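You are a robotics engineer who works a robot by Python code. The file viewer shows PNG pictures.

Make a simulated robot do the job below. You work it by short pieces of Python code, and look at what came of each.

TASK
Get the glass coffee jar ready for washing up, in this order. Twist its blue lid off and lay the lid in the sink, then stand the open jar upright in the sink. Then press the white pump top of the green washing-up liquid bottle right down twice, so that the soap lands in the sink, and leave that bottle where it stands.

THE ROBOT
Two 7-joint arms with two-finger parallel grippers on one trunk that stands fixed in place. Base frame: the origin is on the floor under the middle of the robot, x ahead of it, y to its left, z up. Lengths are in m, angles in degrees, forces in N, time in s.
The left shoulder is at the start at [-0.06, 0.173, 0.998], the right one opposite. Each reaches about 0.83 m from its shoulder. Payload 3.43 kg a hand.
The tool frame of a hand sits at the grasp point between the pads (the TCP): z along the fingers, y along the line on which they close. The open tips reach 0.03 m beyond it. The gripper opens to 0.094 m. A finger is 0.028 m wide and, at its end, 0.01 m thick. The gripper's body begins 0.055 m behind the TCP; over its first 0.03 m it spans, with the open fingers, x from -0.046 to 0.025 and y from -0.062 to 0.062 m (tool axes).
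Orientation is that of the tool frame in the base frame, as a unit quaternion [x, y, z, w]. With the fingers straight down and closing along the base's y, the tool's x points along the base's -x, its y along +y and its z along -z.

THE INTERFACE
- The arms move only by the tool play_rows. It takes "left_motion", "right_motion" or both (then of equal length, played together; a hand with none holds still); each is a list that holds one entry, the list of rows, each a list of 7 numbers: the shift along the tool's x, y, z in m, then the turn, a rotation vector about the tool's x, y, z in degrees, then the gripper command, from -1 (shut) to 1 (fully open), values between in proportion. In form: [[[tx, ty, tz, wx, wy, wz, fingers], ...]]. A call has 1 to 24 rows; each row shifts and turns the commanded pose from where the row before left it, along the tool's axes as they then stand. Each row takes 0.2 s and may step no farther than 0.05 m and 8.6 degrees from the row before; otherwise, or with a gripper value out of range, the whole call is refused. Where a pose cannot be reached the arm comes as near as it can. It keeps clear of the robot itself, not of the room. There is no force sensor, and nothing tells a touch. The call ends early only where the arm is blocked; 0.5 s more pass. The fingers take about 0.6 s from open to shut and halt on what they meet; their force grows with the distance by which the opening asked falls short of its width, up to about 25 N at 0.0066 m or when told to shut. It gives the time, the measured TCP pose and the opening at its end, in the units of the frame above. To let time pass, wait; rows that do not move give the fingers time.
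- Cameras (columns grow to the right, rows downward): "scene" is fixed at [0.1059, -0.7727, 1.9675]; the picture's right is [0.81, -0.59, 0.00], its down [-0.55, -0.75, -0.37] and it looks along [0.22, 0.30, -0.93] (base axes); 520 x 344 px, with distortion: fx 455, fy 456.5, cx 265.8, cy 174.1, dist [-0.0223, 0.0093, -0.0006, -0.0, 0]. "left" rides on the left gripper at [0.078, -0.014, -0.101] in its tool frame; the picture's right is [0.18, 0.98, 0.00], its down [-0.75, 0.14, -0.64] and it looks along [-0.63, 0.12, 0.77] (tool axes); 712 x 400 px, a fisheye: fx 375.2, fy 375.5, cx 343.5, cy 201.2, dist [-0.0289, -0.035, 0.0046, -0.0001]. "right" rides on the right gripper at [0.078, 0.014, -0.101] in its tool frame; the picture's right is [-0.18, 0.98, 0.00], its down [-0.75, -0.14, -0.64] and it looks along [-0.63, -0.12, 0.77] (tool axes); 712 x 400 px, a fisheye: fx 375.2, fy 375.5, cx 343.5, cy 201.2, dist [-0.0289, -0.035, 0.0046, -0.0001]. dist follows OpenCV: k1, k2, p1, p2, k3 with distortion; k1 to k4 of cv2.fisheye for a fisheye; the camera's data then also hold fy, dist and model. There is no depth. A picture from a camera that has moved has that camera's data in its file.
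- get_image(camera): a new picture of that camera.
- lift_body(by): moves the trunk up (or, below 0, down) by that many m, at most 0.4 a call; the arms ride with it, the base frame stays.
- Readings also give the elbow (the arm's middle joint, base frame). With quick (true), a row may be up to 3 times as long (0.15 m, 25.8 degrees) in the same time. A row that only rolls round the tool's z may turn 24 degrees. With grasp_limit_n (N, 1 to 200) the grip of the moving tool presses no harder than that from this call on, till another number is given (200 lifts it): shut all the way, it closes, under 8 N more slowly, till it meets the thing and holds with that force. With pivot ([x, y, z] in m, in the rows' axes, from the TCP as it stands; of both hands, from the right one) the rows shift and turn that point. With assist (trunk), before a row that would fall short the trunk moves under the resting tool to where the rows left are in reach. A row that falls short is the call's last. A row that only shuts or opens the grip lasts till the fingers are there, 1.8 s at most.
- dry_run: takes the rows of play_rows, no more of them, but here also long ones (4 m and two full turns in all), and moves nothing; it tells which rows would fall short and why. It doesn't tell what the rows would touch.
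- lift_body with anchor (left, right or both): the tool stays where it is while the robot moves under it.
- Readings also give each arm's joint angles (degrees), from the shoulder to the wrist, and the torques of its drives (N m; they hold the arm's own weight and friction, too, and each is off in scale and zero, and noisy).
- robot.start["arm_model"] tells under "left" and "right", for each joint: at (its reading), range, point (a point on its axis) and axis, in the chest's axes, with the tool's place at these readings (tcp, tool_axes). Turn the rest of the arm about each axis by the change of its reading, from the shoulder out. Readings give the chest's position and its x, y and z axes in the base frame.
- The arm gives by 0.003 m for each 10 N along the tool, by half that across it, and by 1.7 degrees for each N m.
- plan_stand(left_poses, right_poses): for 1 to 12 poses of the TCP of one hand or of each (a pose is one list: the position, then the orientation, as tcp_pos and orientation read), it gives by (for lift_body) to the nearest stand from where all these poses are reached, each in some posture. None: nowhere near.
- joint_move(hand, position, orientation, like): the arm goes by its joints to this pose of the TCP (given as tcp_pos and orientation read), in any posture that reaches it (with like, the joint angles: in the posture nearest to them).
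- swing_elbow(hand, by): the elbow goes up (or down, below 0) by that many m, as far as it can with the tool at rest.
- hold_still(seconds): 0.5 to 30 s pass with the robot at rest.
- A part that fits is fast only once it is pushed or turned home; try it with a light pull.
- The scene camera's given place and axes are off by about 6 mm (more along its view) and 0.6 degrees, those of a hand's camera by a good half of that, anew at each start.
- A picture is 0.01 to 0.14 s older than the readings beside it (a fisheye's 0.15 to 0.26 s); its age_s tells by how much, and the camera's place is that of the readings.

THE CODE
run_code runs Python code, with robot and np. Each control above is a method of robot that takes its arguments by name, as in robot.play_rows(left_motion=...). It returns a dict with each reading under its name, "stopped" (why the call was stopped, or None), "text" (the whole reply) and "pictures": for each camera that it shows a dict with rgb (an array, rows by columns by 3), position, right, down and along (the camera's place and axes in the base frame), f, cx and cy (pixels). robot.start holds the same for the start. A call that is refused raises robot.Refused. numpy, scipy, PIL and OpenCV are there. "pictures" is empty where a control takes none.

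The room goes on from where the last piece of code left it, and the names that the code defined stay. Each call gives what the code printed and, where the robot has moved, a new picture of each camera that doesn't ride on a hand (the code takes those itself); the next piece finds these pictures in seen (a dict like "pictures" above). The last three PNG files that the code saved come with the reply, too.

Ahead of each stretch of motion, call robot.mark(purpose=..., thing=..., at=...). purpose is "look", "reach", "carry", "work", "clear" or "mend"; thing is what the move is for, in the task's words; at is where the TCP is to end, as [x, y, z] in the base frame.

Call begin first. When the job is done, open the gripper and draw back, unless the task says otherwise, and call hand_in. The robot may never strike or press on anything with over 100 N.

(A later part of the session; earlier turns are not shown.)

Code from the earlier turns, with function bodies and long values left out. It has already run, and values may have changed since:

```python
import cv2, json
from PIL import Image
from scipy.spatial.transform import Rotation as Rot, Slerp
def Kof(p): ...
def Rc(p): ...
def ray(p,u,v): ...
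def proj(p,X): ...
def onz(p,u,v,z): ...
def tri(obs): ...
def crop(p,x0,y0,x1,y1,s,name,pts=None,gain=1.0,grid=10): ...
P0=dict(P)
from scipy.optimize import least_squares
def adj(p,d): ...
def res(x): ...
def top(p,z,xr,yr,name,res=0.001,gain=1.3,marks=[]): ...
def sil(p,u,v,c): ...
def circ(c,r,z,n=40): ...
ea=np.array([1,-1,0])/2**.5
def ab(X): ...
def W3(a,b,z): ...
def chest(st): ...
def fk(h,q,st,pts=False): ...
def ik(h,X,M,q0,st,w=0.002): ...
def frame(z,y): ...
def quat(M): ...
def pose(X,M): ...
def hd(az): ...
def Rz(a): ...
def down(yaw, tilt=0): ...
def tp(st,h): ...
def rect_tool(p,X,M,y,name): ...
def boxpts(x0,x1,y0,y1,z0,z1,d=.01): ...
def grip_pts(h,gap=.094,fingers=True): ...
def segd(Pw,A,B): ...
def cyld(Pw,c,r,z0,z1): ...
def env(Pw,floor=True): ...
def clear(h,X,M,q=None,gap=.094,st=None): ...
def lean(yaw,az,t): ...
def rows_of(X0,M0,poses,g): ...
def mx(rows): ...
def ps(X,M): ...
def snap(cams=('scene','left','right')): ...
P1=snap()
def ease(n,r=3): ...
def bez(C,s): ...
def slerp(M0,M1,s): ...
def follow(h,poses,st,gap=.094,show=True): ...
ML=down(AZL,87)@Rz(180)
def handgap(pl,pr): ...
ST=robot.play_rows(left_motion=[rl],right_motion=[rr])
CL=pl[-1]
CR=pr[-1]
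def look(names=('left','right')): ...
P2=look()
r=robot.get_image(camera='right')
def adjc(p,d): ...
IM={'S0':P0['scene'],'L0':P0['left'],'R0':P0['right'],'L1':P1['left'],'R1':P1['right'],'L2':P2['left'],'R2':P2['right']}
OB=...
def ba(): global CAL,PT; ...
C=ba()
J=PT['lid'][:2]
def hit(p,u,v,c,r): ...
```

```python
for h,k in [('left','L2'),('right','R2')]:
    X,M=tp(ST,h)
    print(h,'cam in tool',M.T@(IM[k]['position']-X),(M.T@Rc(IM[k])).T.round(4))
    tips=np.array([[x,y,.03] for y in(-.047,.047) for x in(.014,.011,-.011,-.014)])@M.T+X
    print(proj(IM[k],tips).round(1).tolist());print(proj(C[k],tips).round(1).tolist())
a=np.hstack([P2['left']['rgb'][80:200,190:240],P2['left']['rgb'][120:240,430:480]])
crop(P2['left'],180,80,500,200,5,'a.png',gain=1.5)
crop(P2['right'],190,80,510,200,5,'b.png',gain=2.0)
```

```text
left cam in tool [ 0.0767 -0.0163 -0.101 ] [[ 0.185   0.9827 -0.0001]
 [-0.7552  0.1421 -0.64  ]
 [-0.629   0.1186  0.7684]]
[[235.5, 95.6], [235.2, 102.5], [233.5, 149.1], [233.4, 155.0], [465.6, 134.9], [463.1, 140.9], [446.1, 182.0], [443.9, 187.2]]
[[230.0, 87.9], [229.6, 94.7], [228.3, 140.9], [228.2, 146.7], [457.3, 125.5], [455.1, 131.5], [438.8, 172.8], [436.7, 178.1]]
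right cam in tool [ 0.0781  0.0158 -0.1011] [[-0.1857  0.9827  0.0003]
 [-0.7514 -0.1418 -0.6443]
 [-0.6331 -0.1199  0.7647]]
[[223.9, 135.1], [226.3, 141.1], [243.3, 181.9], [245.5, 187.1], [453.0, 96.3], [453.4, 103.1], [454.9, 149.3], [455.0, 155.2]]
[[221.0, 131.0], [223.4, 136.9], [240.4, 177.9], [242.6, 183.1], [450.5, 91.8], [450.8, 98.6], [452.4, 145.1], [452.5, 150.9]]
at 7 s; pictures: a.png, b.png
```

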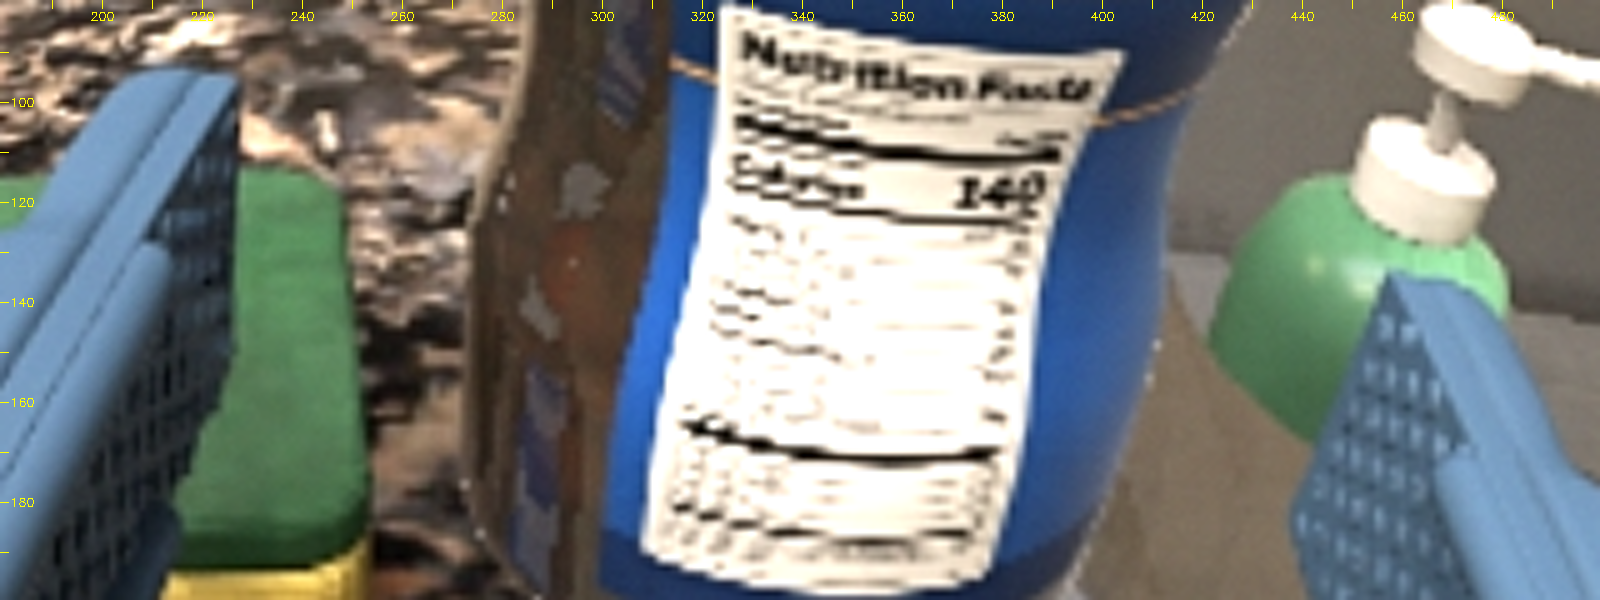

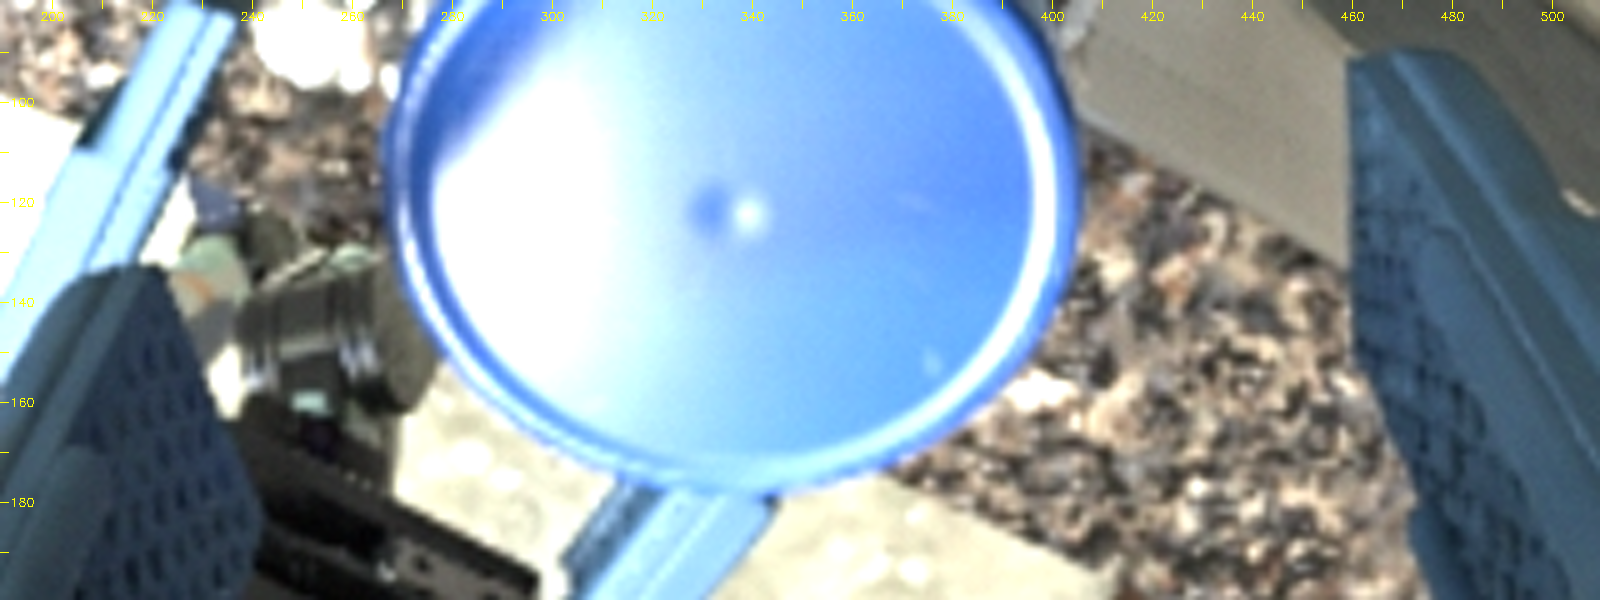

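```python
CT={}
for h in['left','right']:
    X,M=tp(robot.start,h);p=P0[h]
    CT[h]=(np.array([.078,-.014 if h=='left' else .014,-.101]),M.T@Rc(p));print(M.T@(p['position']-X),CT[h][1].T.round(4))
a_=np.array([0.1842,0.9829,0]);d_=np.array([-0.7531,0.1412,-0.6425]);l_=np.array([-0.6316,0.1183,0.7662])
CT['left']=(CT['left'][0],np.array([a_,d_,l_]).T)
CT['right']=(CT['right'][0],np.array([a_*[-1,1,1],d_*[1,-1,1],l_*[1,-1,1]]).T)
def toolpose(p,h):
    M=Rot.from_matrix(Rc(p)@CT[h][1].T).as_matrix();return p['position']-M@CT[h][0],M
print(toolpose(P2['left'],'left')[0],CL[0],toolpose(P2['right'],'right')[0],CR[0])
TC={}
for h,c in[('left','L'),('right','R')]:
    q=dict(P0[h]);q['position']=CT[h][0];q['right'],q['down'],q['along']=CT[h][1].T;TC[c]=q
TIP={'L':[(1,-1,227,95.3),(-1,-1,226.5,151),(1,1,457.3,134.2),(-1,1,438,183)],'R':[(1,-1,221.3,132.3),(-1,-1,241.7,181.5),(1,1,459,91.3),(-1,1,460,148.5)]}
for k in ['lab3']: OB.pop(k,None)
def ba():
    global CAL,PT
    names=list(OB);ims=list(IM)
    X0=np.array([tri([(IM[c],u,v) for c,u,v in OB[n]])[0] for n in names])
    n0=21+6*len(ims)
    def unpack(x):
        cal={c:x[6*i:6*i+6] for i,c in enumerate('SLR')};per=x[21:n0].reshape(-1,6)
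        return cal,per,{k:adjc(IM[k],cal[k[0]]+per[i]) for i,k in enumerate(ims)},x[n0:].reshape(-1,3)
    def res(x):
        cal,per,C,X=unpack(x);r=[]
        for n,Xi in zip(names,X):
            for c,u,v in OB[n]: r+=list((proj(C[c],Xi)[0]-[u,v])/(1.5 if n[0]=='s' else .8))
        for c,s in zip('SLR',[1,.55,.55]): r+=list(cal[c][:3]/(.004*s))+list(cal[c][3:]/(np.radians(.4)*s))
        for c in 'LR':
            for sx,sy,u,v in TIP[c]: r+=list((proj(adjc(TC[c],cal[c]),np.array([sx*(.014+x[18]),sy*(.047+x[19]),.03+x[20]]))[0]-[u,v])/1.0)
        r+=list(x[18:21]/.001)
        r+=list((per/np.r_[[.0007]*3,[.002]*3]).ravel())
        return np.array(r)
    so=least_squares(res,np.r_[np.zeros(n0),X0.ravel()],x_scale=.001)
    CAL,per,C,X=unpack(so.x);PT=dict(zip(names,X))
    sd=np.sqrt(np.diag(np.linalg.inv(so.jac.T@so.jac)))[n0:].reshape(-1,3)
    print('cost',so.cost,CAL,so.x[18:21]);print(dict(zip(ims,per.round(4).tolist())))
    for n,s in zip(names,sd): print(n,PT[n],s,[(c,*map(float,(proj(C[c],PT[n])[0]-[u,v]).round(1))) for c,u,v in OB[n]])
    return C
C=ba()
J=PT['lid'][:2]
print('L2 left',[sil(C['L2'],u,v,J) for u,v in [(283,5),(280.5,40),(283,70),(282.5,95),(273.5,125),(271.5,160),(273,180)]])
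print('L2 right',[sil(C['L2'],u,v,J) for u,v in [(447,10),(446,35),(436,70),(420,97),(413,125),(411,150),(402,180)]])
print('lid bottom',hit(C['R2'],338,37.5,J,.032),hit(C['R1'],262,183.5,J,.032),hit(C['L1'],20,113,J,.032))
print('R2 shoulder',sil(C['R2'],271,75,J),sil(C['R2'],409,72,J))
```

```text
[ 0.0773 -0.0131 -0.1003] [[ 0.1823  0.9833 -0.0004]
 [-0.7527  0.1392 -0.6434]
 [-0.6326  0.1176  0.7654]]
[ 0.0777  0.0138 -0.0996] [[-0.1842  0.9829  0.0004]
 [-0.7544 -0.1412 -0.641 ]
 [-0.6301 -0.1183  0.7675]]
[ 0.3648 -0.3686  0.9763] [ 0.3603 -0.3694  0.9764] [ 0.4163 -0.4369  1.1244] [ 0.4149 -0.4344  1.125 ]
cost 32.48635690964851 {'S': array([ 0.    ,  0.0008,  0.0016, -0.0023, -0.0007, -0.0052]), 'L': array([ 0.0006,  0.0014, -0.0019, -0.0049,  0.0023, -0.0005]), 'R': array([ 0.0003,  0.0018,  0.0024, -0.0044,  0.0048,  0.0013])} [-0.0008  0.0007 -0.001 ]
{'S0': [0.0, 0.0, 0.0, -0.0002, -0.0001, -0.0004], 'L0': [-0.0004, -0.0004, -0.0006, 0.0014, -0.0031, 0.001], 'R0': [-0.0002, -0.0003, -0.0002, 0.0008, -0.0008, -0.0003], 'L1': [0.0004, 0.0007, 0.0007, -0.0026, 0.0036, -0.0019], 'R1': [0.0006, 0.0007, 0.0003, -0.0025, 0.0024, 0.0003], 'L2': [0.0012, 0.0006, 0.0002, -0.0012, 0.0017, 0.0011], 'R2': [-0.0004, -0.0002, -0.0002, 0.0007, -0.0004, 0.0]}
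lid [ 0.4135 -0.4323  1.0744] [0.0008 0.0007 0.001 ] [('S0', -0.1, 0.4), ('R0', -0.8, -0.1), ('R1', 0.5, 0.2), ('R2', -0.2, -0.0)]
pump [ 0.4101 -0.6629  0.9266] [0.001  0.0017 0.0015] [('S0', -0.3, 0.4), ('R0', -0.3, 0.2), ('R1', 0.3, -0.6), ('L2', 0.6, -0.5), ('R2', -0.4, -0.6)]
noz [ 0.3757 -0.6983  0.9224] [0.001  0.0018 0.0016] [('S0', 0.5, -1.0), ('R0', -0.2, 0.3), ('R1', 0.1, 0.0), ('L2', -0.4, 0.8), ('R2', 0.5, 0.5)]
drain [ 0.3566 -0.8065  0.7386] [0.0021 0.0031 0.0043] [('S0', 0.0, 0.0), ('R0', 0.1, 0.4), ('R1', -0.1, -0.4)]
s1 [ 0.4634 -0.2955  0.9397] [0.0013 0.0012 0.0018] [('S0', -0.7, 0.5), ('R0', 0.7, -0.5), ('L0', -0.8, 0.6), ('L1', -0.0, -0.3), ('R2', -0.1, -0.4)]
s2 [ 0.5164 -0.3323  0.941 ] [0.0029 0.002  0.0035] [('S0', 0.3, 0.0), ('R0', 0.2, 0.1), ('L0', -0.5, 0.1), ('L1', 0.4, -0.4)]
s3 [ 0.4624 -0.4056  0.9423] [0.0036 0.0034 0.0048] [('R0', -0.0, 0.9), ('L0', -0.4, -0.9), ('L1', 0.7, 0.1)]
s4 [ 0.4124 -0.3724  0.9389] [0.0011 0.0012 0.0019] [('R0', -0.3, -0.4), ('L0', -1.1, -0.1), ('L1', 0.7, 0.1), ('R2', -0.4, -0.2)]
spot [ 0.4009 -0.3591  0.9107] [0.0028 0.0028 0.0049] [('R0', -0.1, 0.5), ('L0', -0.1, -0.1), ('L1', 0.3, -0.4)]
lab1 [ 0.4001 -0.397   0.9929] [0.0012 0.0014 0.0013] [('L2', 0.4, 0.2), ('L1', 0.8, 0.2), ('L0', -0.2, 0.3), ('R0', 0.4, 0.5)]
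lab2 [ 0.3749 -0.4222  0.9939] [0.0009 0.0012 0.0012] [('L2', 0.2, 0.3), ('L1', 0.0, 1.1), ('L0', -0.5, -1.0), ('R0', -0.0, -0.6), ('R1', 0.6, 1.4)]
lab4 [ 0.3745 -0.427   0.9289] [0.001  0.0015 0.0019] [('L2', 0.0, -0.2), ('L1', 0.3, 0.5), ('L0', -0.0, -0.1), ('R0', 0.3, -1.1), ('R1', -0.3, 0.3)]
L2 left [(0.0376, 1.0154), (0.0365, 0.9969), (0.0333, 0.9803), (0.0319, 0.9655), (0.035, 0.9464), (0.0343, 0.9217), (0.0323, 0.9058)]
L2 right [(0.0382, 1.0306), (0.0413, 1.0186), (0.042, 0.9998), (0.0388, 0.9827), (0.04, 0.9661), (0.0435, 0.9515), (0.0447, 0.9305)]
lid bottom [ 0.4439 -0.4423  1.0453] [ 0.3827 -0.4236  1.0495] [ 0.3962 -0.4054  1.0496]
R2 shoulder (0.0354, 1.0552) (0.0394, 1.0545)
at 7 s; pictures: none, as the robot has not moved
```

```python
XL,MLm=toolpose(P2['left'],'left')
XLg=np.r_[J,.974]+.0033*hd(-140)+.001*ea+.003*ML[:,2]
print(XLg, MLm.T@(XLg-XL), np.degrees(Rot.from_matrix(MLm.T@ML).as_rotvec()))
dl=XLg-XL
pl=[(CL[0]+ML[:,2]*(dl@ML[:,2])*s+(dl-ML[:,2]*(dl@ML[:,2]))*min(1,s*2.5),ML) for s in ease(7,2)]
rl=rows_of(*CL,pl,1)+[[0,0,0,0,0,0,-1]]
print(np.array(rl));d=robot.dry_run(left_motion=[rl])['text'];print(d);assert 'every row' in d
robot.mark(purpose='reach',thing='glass coffee jar',at=list(map(float,XLg)))
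ST=robot.play_rows(left_motion=[rl]);print(ST['text']);CL=pl[-1]
P3=look()
print(toolpose(P3['left'],'left')[0],toolpose(P3['right'],'right')[0])
```

```text
[ 0.4136 -0.4374  0.9738] [0.0016 0.0069 0.0841] [-0.0056 -0.2166  0.1846]
[[ 0.0003  0.0011  0.0056 -0.      0.      0.      1.    ]
 [ 0.0006  0.0023  0.0112  0.      0.      0.      1.    ]
 [ 0.001   0.0034  0.0168  0.      0.      0.      1.    ]
 [ 0.     -0.      0.0168  0.      0.      0.      1.    ]
 [ 0.      0.      0.0168  0.      0.      0.      1.    ]
 [-0.     -0.      0.0112  0.      0.      0.      1.    ]
 [ 0.      0.      0.0056  0.      0.      0.      1.    ]
 [ 0.      0.      0.      0.      0.      0.     -1.    ]]
every row is in reach
t: 9.6
left_tcp_pos: [0.412, -0.4389, 0.9738]
left_orientation: [0.658, -0.303, 0.624, 0.293]
left_finger_gap: 0.0788
left_joint angles: [-18.9, 105.6, 74.5, 68.6, -8.8, -41.4, 86.6]
left_joint torques: [-6.57, -9.27, 6.09, 1.96, -0.57, 0.71, -0.08]
left_elbow: [0.2539, 0.0155, 0.9905]
right_tcp_pos: [0.4172, -0.4347, 1.1271]
right_orientation: [0.999, -0.05, -0.003, -0.001]
right_finger_gap: 0.0939
right_joint angles: [13.0, 23.1, -9.7, 55.3, -13.0, 90.3, 162.0]
right_joint torques: [-3.92, -15.44, 1.65, -4.91, -0.17, 0.0, 0.1]
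right_elbow: [0.1484, -0.3088, 1.2981]
left joints allow a turn about the tool's z of: [280.0, -100.0]
trunk travel left (down, up): [-0.33, 0.005]
chest position: [-0.0525, 0.0011, 1.0594]
chest axes: [[0.997, 0.0, -0.0768], [0.0, 1.0, -0.0003], [0.0768, 0.0003, 0.997]]
[ 0.4129 -0.4372  0.9744] [ 0.4153 -0.438   1.1239]
at 10 s; pictures: scene, left.png, right.png
```

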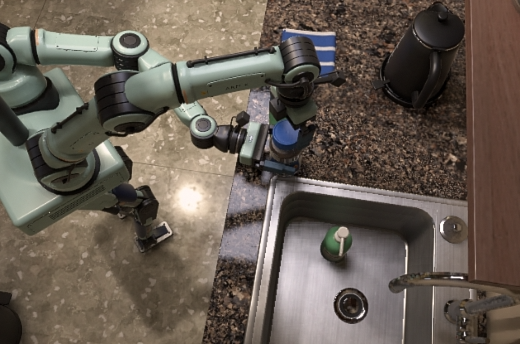

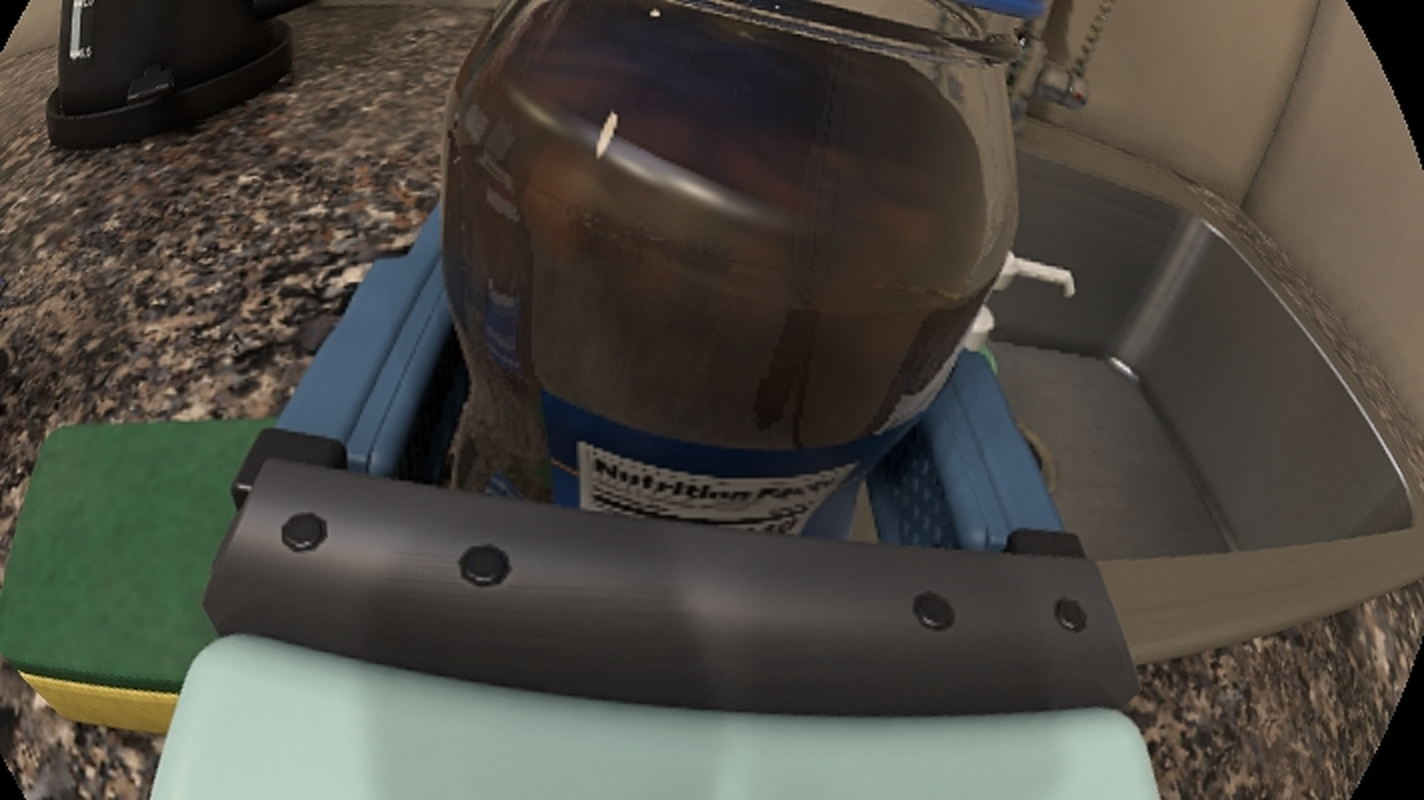

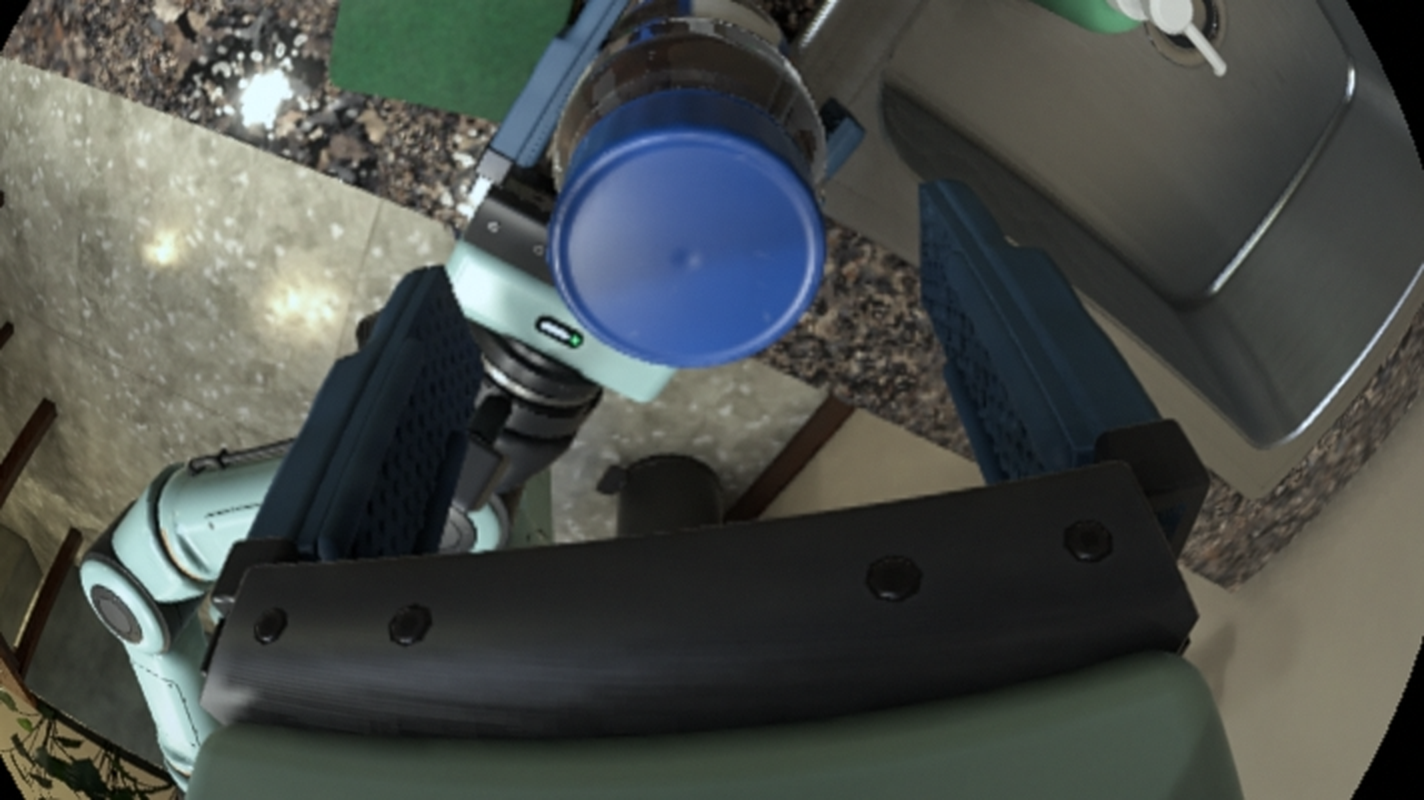

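```python
def lidfit(p,r0=.0325,guess=(0,0,.05)):
    rgb=p['rgb'].astype(float);m=((rgb[...,2]>rgb[...,0]*1.15+8)&(rgb[...,2]>75)&(rgb[...,2]>rgb[...,1]*1.1)).astype(np.uint8)
    return m
TR=adjc(TC['R'],CAL['R']);TL=adjc(TC['L'],CAL['L'])
zl=1.1248-1.0744
print('before',onz(TR,335.7,122.2,zl))
print('now',onz(TR,343.3,129.2,zl))
c0=onz(TR,343.3,129.2,zl)
pp=dict(TR);pp['rgb']=P3['right']['rgb']
crop(pp,260,20,430,195,6,'a.png',proj(pp,np.vstack([circ(c0,.0323,zl+.001,60),circ(c0,.0323,zl+.027,60),c0])),gain=1.4)
```

```text
before [-0.0037 -0.0037  0.0504]
now [-0.008  -0.001   0.0504]
at 10 s; pictures: a.png
```

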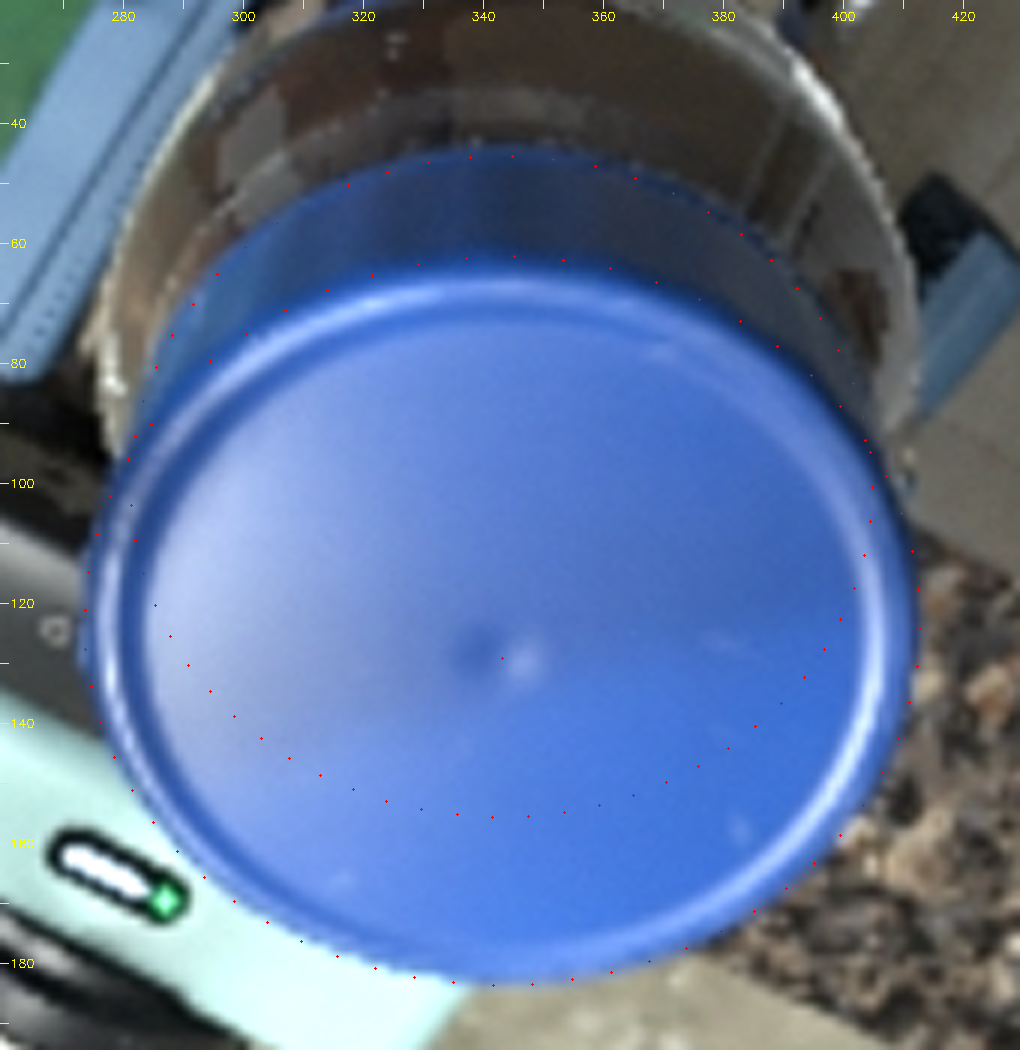

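```python
dv=np.array([-.0075,-.001,.0425])
pr=[(CR[0]+CR[1]@(dv*[min(1,2*s),min(1,2*s),s]),CR[1]) for s in ease(5,2)]
rr=rows_of(*CR,pr,1)+[[0,0,0,0,0,0,-1]]
robot.mark(purpose='reach',thing='blue lid',at=[0.409,-0.435,1.082])
ST=robot.play_rows(right_motion=[rr]);print(ST['text']);CR=pr[-1]
P4=snap()
assert 0.058<ST['right_finger_gap']<0.068 and not ST['stopped']
angs=np.array([5,10,15]+[20]*14+[12,5.]);print(angs.sum())
rr=[[0,0,-.003*a/angs.sum(),0,0,-float(a),-1] for a in angs]
d=robot.dry_run(right_motion=[rr])['text'];print(d);assert 'every row' in d
robot.mark(purpose='work',thing='twist the blue lid off',at=[0.409,-0.435,1.085])
ST=robot.play_rows(right_motion=[rr]);print(ST['text'])
CR=(CR[0]+[0,0,.003],CR[1]@Rz(-angs.sum()))
P5=look()
Image.fromarray(np.vstack([P4['left']['rgb'],P4['right']['rgb']])).save('a.png')
```

```text
t: 11.9
left_tcp_pos: [0.4123, -0.4386, 0.9736]
left_orientation: [0.658, -0.301, 0.625, 0.293]
left_finger_gap: 0.0788
left_joint angles: [-18.9, 105.6, 74.6, 68.6, -8.9, -41.5, 86.7]
left_joint torques: [-6.72, -9.39, 6.06, 2.38, -0.65, 0.9, -0.13]
left_elbow: [0.2511, 0.016, 0.9918]
right_tcp_pos: [0.4084, -0.4334, 1.0834]
right_orientation: [0.999, -0.051, -0.003, 0.0]
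right_finger_gap: 0.0654
right_joint angles: [13.4, 20.8, -10.5, 67.1, -13.2, 80.7, 163.0]
right_joint torques: [-4.18, -14.46, 2.4, -5.24, 0.08, 0.05, 0.1]
right_elbow: [0.1354, -0.3104, 1.3026]
right joints allow a turn about the tool's z of: [10.0, -350.0]
trunk travel left (down, up): [-0.33, 0.005]
chest position: [-0.0525, 0.0011, 1.0594]
chest axes: [[0.997, 0.0, -0.0768], [0.0, 1.0, -0.0003], [0.0768, 0.0003, 0.997]]
327.0
every row is in reach
t: 16.1
left_tcp_pos: [0.4127, -0.4372, 0.9749]
left_orientation: [0.659, -0.305, 0.622, 0.292]
left_finger_gap: 0.0785
left_joint angles: [-18.9, 105.2, 74.4, 68.6, -7.8, -41.3, 86.1]
left_joint torques: [-6.96, -9.73, 6.33, 2.86, -0.7, 1.26, -0.13]
left_elbow: [0.251, 0.0173, 0.9894]
right_tcp_pos: [0.4091, -0.4326, 1.0873]
right_orientation: [0.942, -0.335, 0.002, 0.002]
right_finger_gap: 0.0647
right_joint angles: [46.1, 24.3, 41.1, 66.5, -35.0, 86.8, -150.7]
right_joint torques: [-3.87, -14.84, 4.41, -3.97, -0.08, 0.09, 0.02]
right_elbow: [0.1171, -0.3612, 1.2802]
right joints allow a turn about the tool's z of: [340.0, -20.0]
trunk travel left (down, up): [-0.33, 0.005]
chest position: [-0.0536, 0.0012, 1.0588]
chest axes: [[0.997, -0.0001, -0.0777], [0.0, 1.0, -0.0006], [0.0777, 0.0005, 0.997]]
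at 16 s; pictures: scene, left.png, right.png, a.png
```

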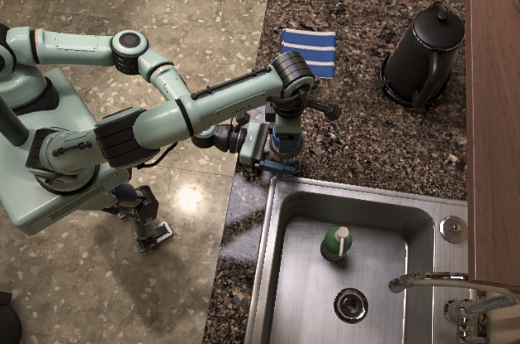

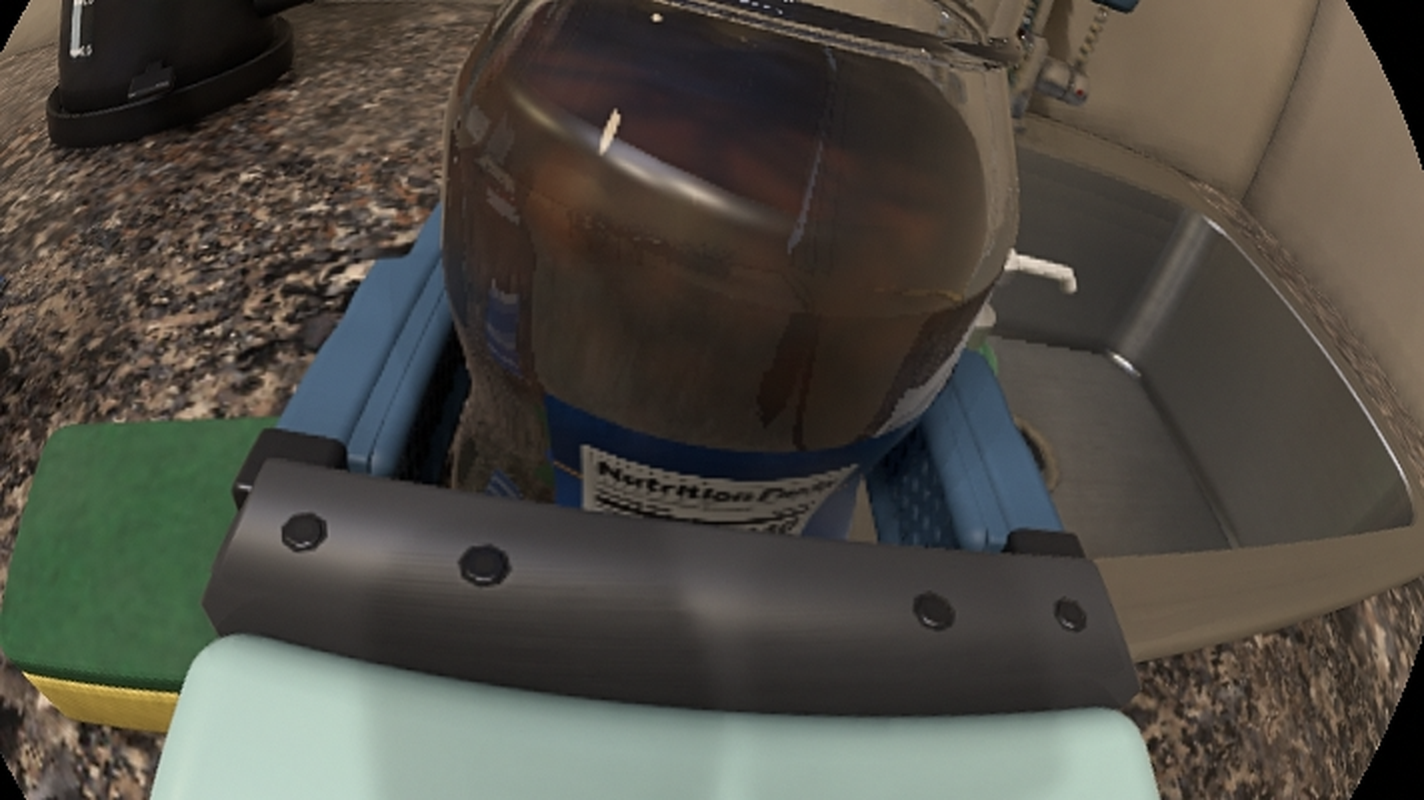

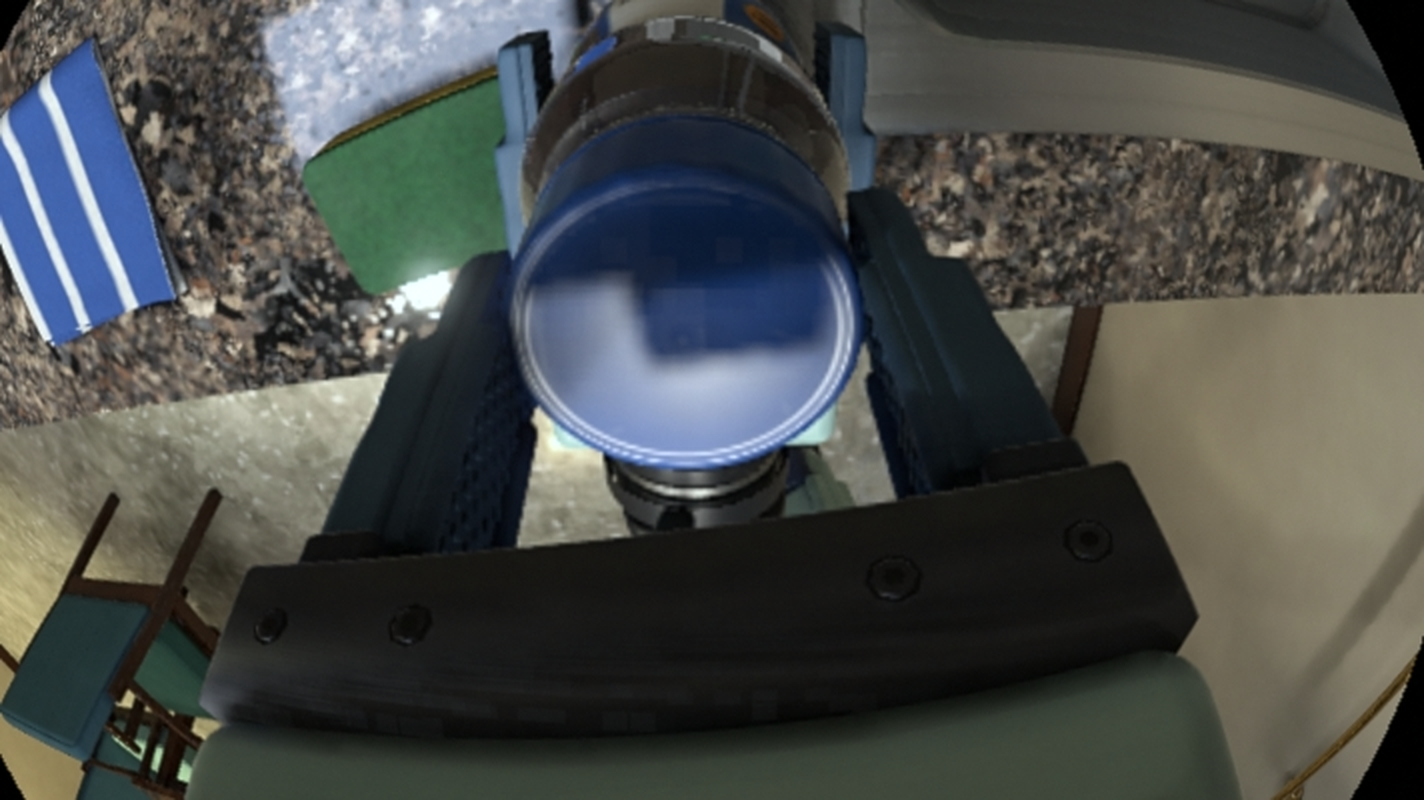

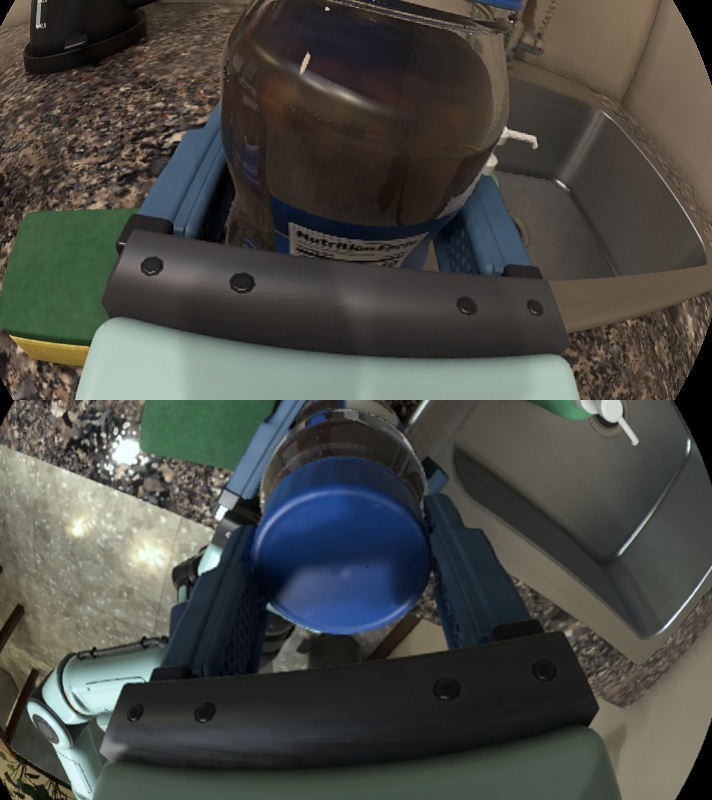

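```python
robot.mark(purpose='work',thing='lift the blue lid off',at=[0.409,-0.434,1.092])
ST=robot.play_rows(right_motion=[[[0,0,-.003,0,0,0,-1],[0,0,-.003,0,0,0,-1]]]);print(ST['text'])
CR=(CR[0]+[0,0,.006],CR[1])
P6=look()
def shift(a,b,x0,y0,x1,y1):
    g=lambda p:cv2.cvtColor(p['rgb'][y0:y1,x0:x1],cv2.COLOR_RGB2GRAY).astype(np.float32)
    return np.round(cv2.phaseCorrelate(g(a),g(b),cv2.createHanningWindow((x1-x0,y1-y0),cv2.CV_32F))[0],2)
print('left bg',shift(P5['left'],P6['left'],20,80,150,200),'left jar',shift(P5['left'],P6['left'],270,200,440,255))
print('right lid',shift(P5['right'],P6['right'],270,150,420,232),'right jar',shift(P5['right'],P6['right'],290,0,400,50),'bg',shift(P5['right'],P6['right'],460,70,600,140))
```

```text
t: 16.9
left_tcp_pos: [0.4127, -0.4376, 0.975]
left_orientation: [0.659, -0.305, 0.623, 0.29]
left_finger_gap: 0.0785
left_joint angles: [-19.0, 105.1, 74.3, 68.6, -7.8, -41.3, 85.9]
left_joint torques: [-6.84, -9.64, 6.06, 2.51, -0.65, 0.98, 0.0]
left_elbow: [0.25, 0.0181, 0.9926]
right_tcp_pos: [0.4099, -0.4347, 1.0932]
right_orientation: [0.942, -0.335, 0.001, 0.002]
right_finger_gap: 0.0647
right_joint angles: [45.6, 24.4, 41.0, 65.2, -35.0, 88.0, -151.0]
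right_joint torques: [-3.66, -16.86, 4.18, -4.49, -0.17, 0.05, 0.04]
right_elbow: [0.1205, -0.3616, 1.281]
right joints allow a turn about the tool's z of: [340.0, -20.0]
trunk travel left (down, up): [-0.33, 0.005]
chest position: [-0.0535, 0.001, 1.0588]
chest axes: [[0.997, 0.0, -0.0777], [0.0, 1.0, -0.0004], [0.0777, 0.0004, 0.997]]
left bg [0.33 0.76] left jar [-0.03 -0.02]
right lid [0.26 0.05] right jar [ 1.15 -0.25] bg [-5.16  3.84]
at 17 s; pictures: scene, left.png, right.png
```

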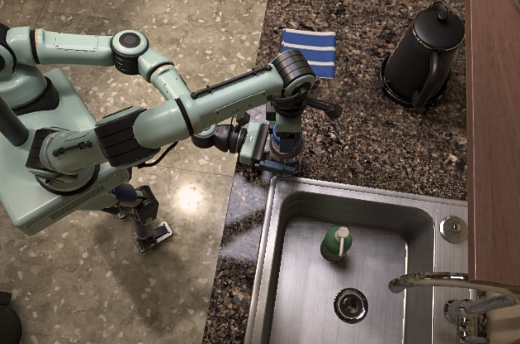

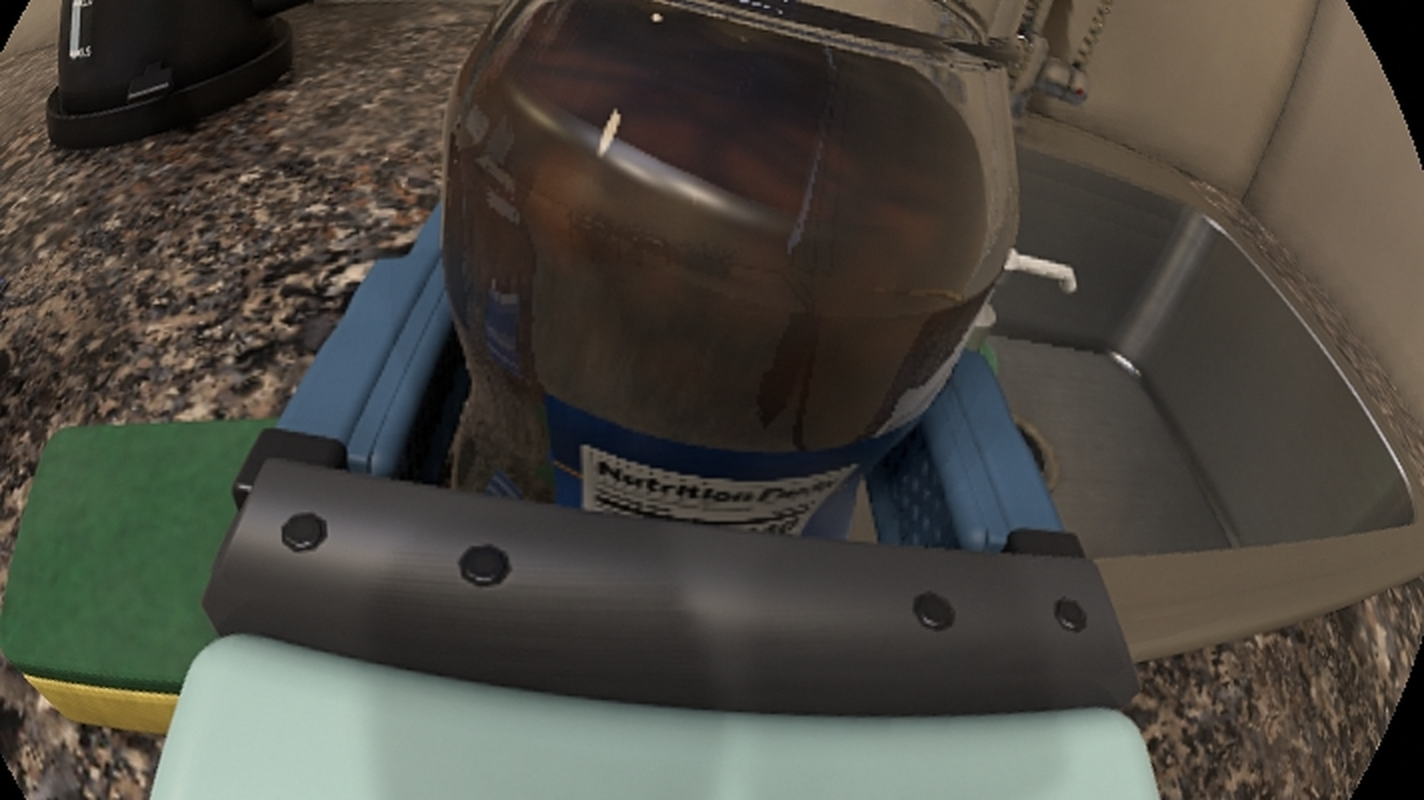

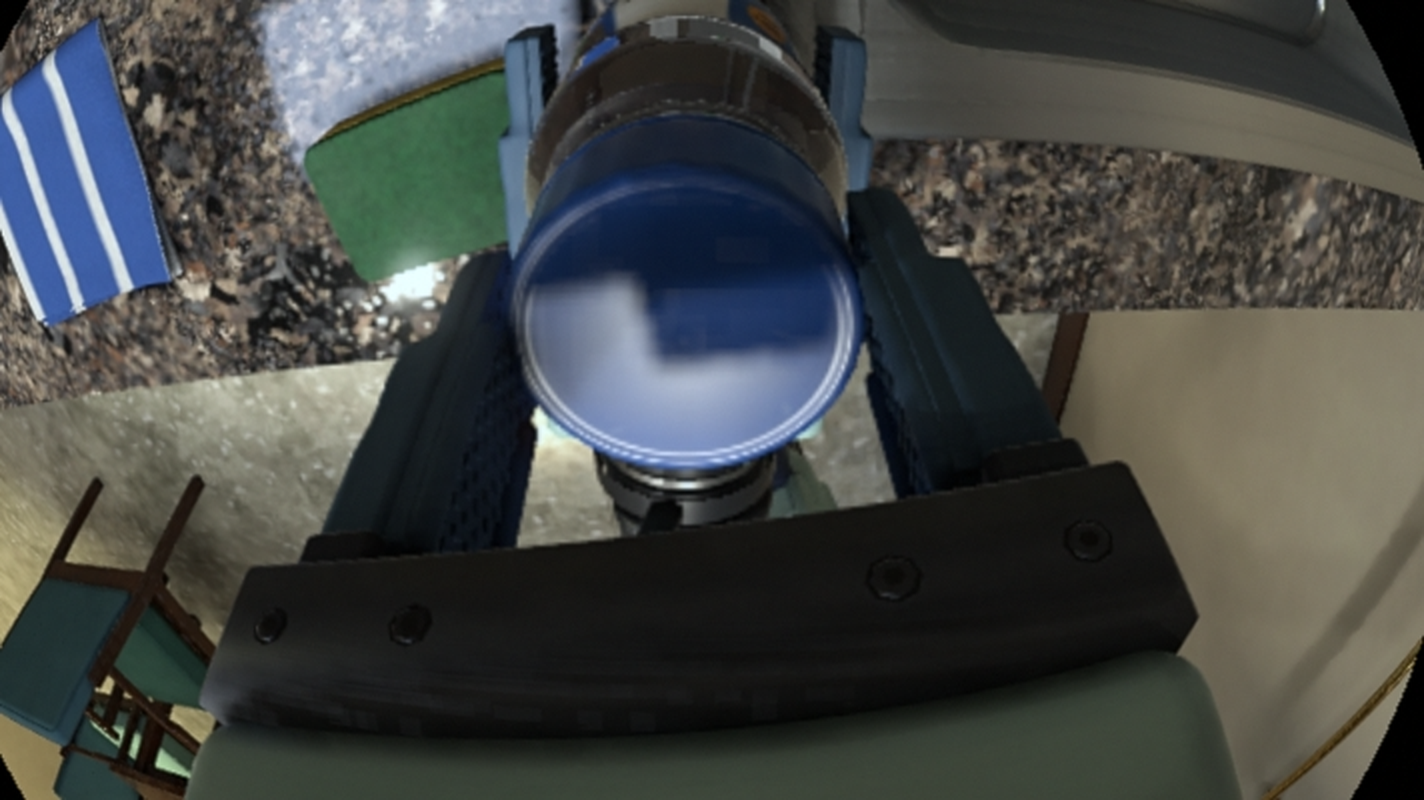

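```python
rr=[[0,0,-float(x),0,0,0,-1] for x in (.005,.01,.011,.006)]
d=robot.dry_run(right_motion=[rr])['text'];print(d);assert 'every row' in d
robot.mark(purpose='carry',thing='blue lid',at=[0.409,-0.434,1.125])
ST=robot.play_rows(right_motion=[rr]);print(ST['text'])
CR=(CR[0]+[0,0,.032],CR[1])
P7=look()
crop(P7['scene'],230,80,400,280,6,'a.png',gain=1.3)
```

```text
every row is in reach
t: 18.2
left_tcp_pos: [0.4127, -0.4376, 0.9751]
left_orientation: [0.658, -0.306, 0.623, 0.291]
left_finger_gap: 0.0785
left_joint angles: [-19.0, 105.1, 74.3, 68.6, -7.9, -41.3, 86.0]
left_joint torques: [-6.8, -9.78, 6.01, 2.79, -0.36, 1.04, -0.07]
left_elbow: [0.25, 0.0181, 0.9926]
right_tcp_pos: [0.4109, -0.4336, 1.1249]
right_orientation: [0.943, -0.332, -0.003, 0.002]
right_finger_gap: 0.0647
right_joint angles: [42.7, 24.8, 41.0, 58.4, -35.6, 94.4, -152.6]
right_joint torques: [-3.9, -16.17, 4.24, -4.27, -0.24, 0.05, 0.05]
right_elbow: [0.1255, -0.3553, 1.2787]
right joints allow a turn about the tool's z of: [340.0, -20.0]
trunk travel left (down, up): [-0.33, 0.005]
chest position: [-0.0535, 0.001, 1.0588]
chest axes: [[0.997, 0.0, -0.0777], [0.0, 1.0, -0.0004], [0.0777, 0.0004, 0.997]]
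at 18 s; pictures: scene, left.png, right.png, a.png
```

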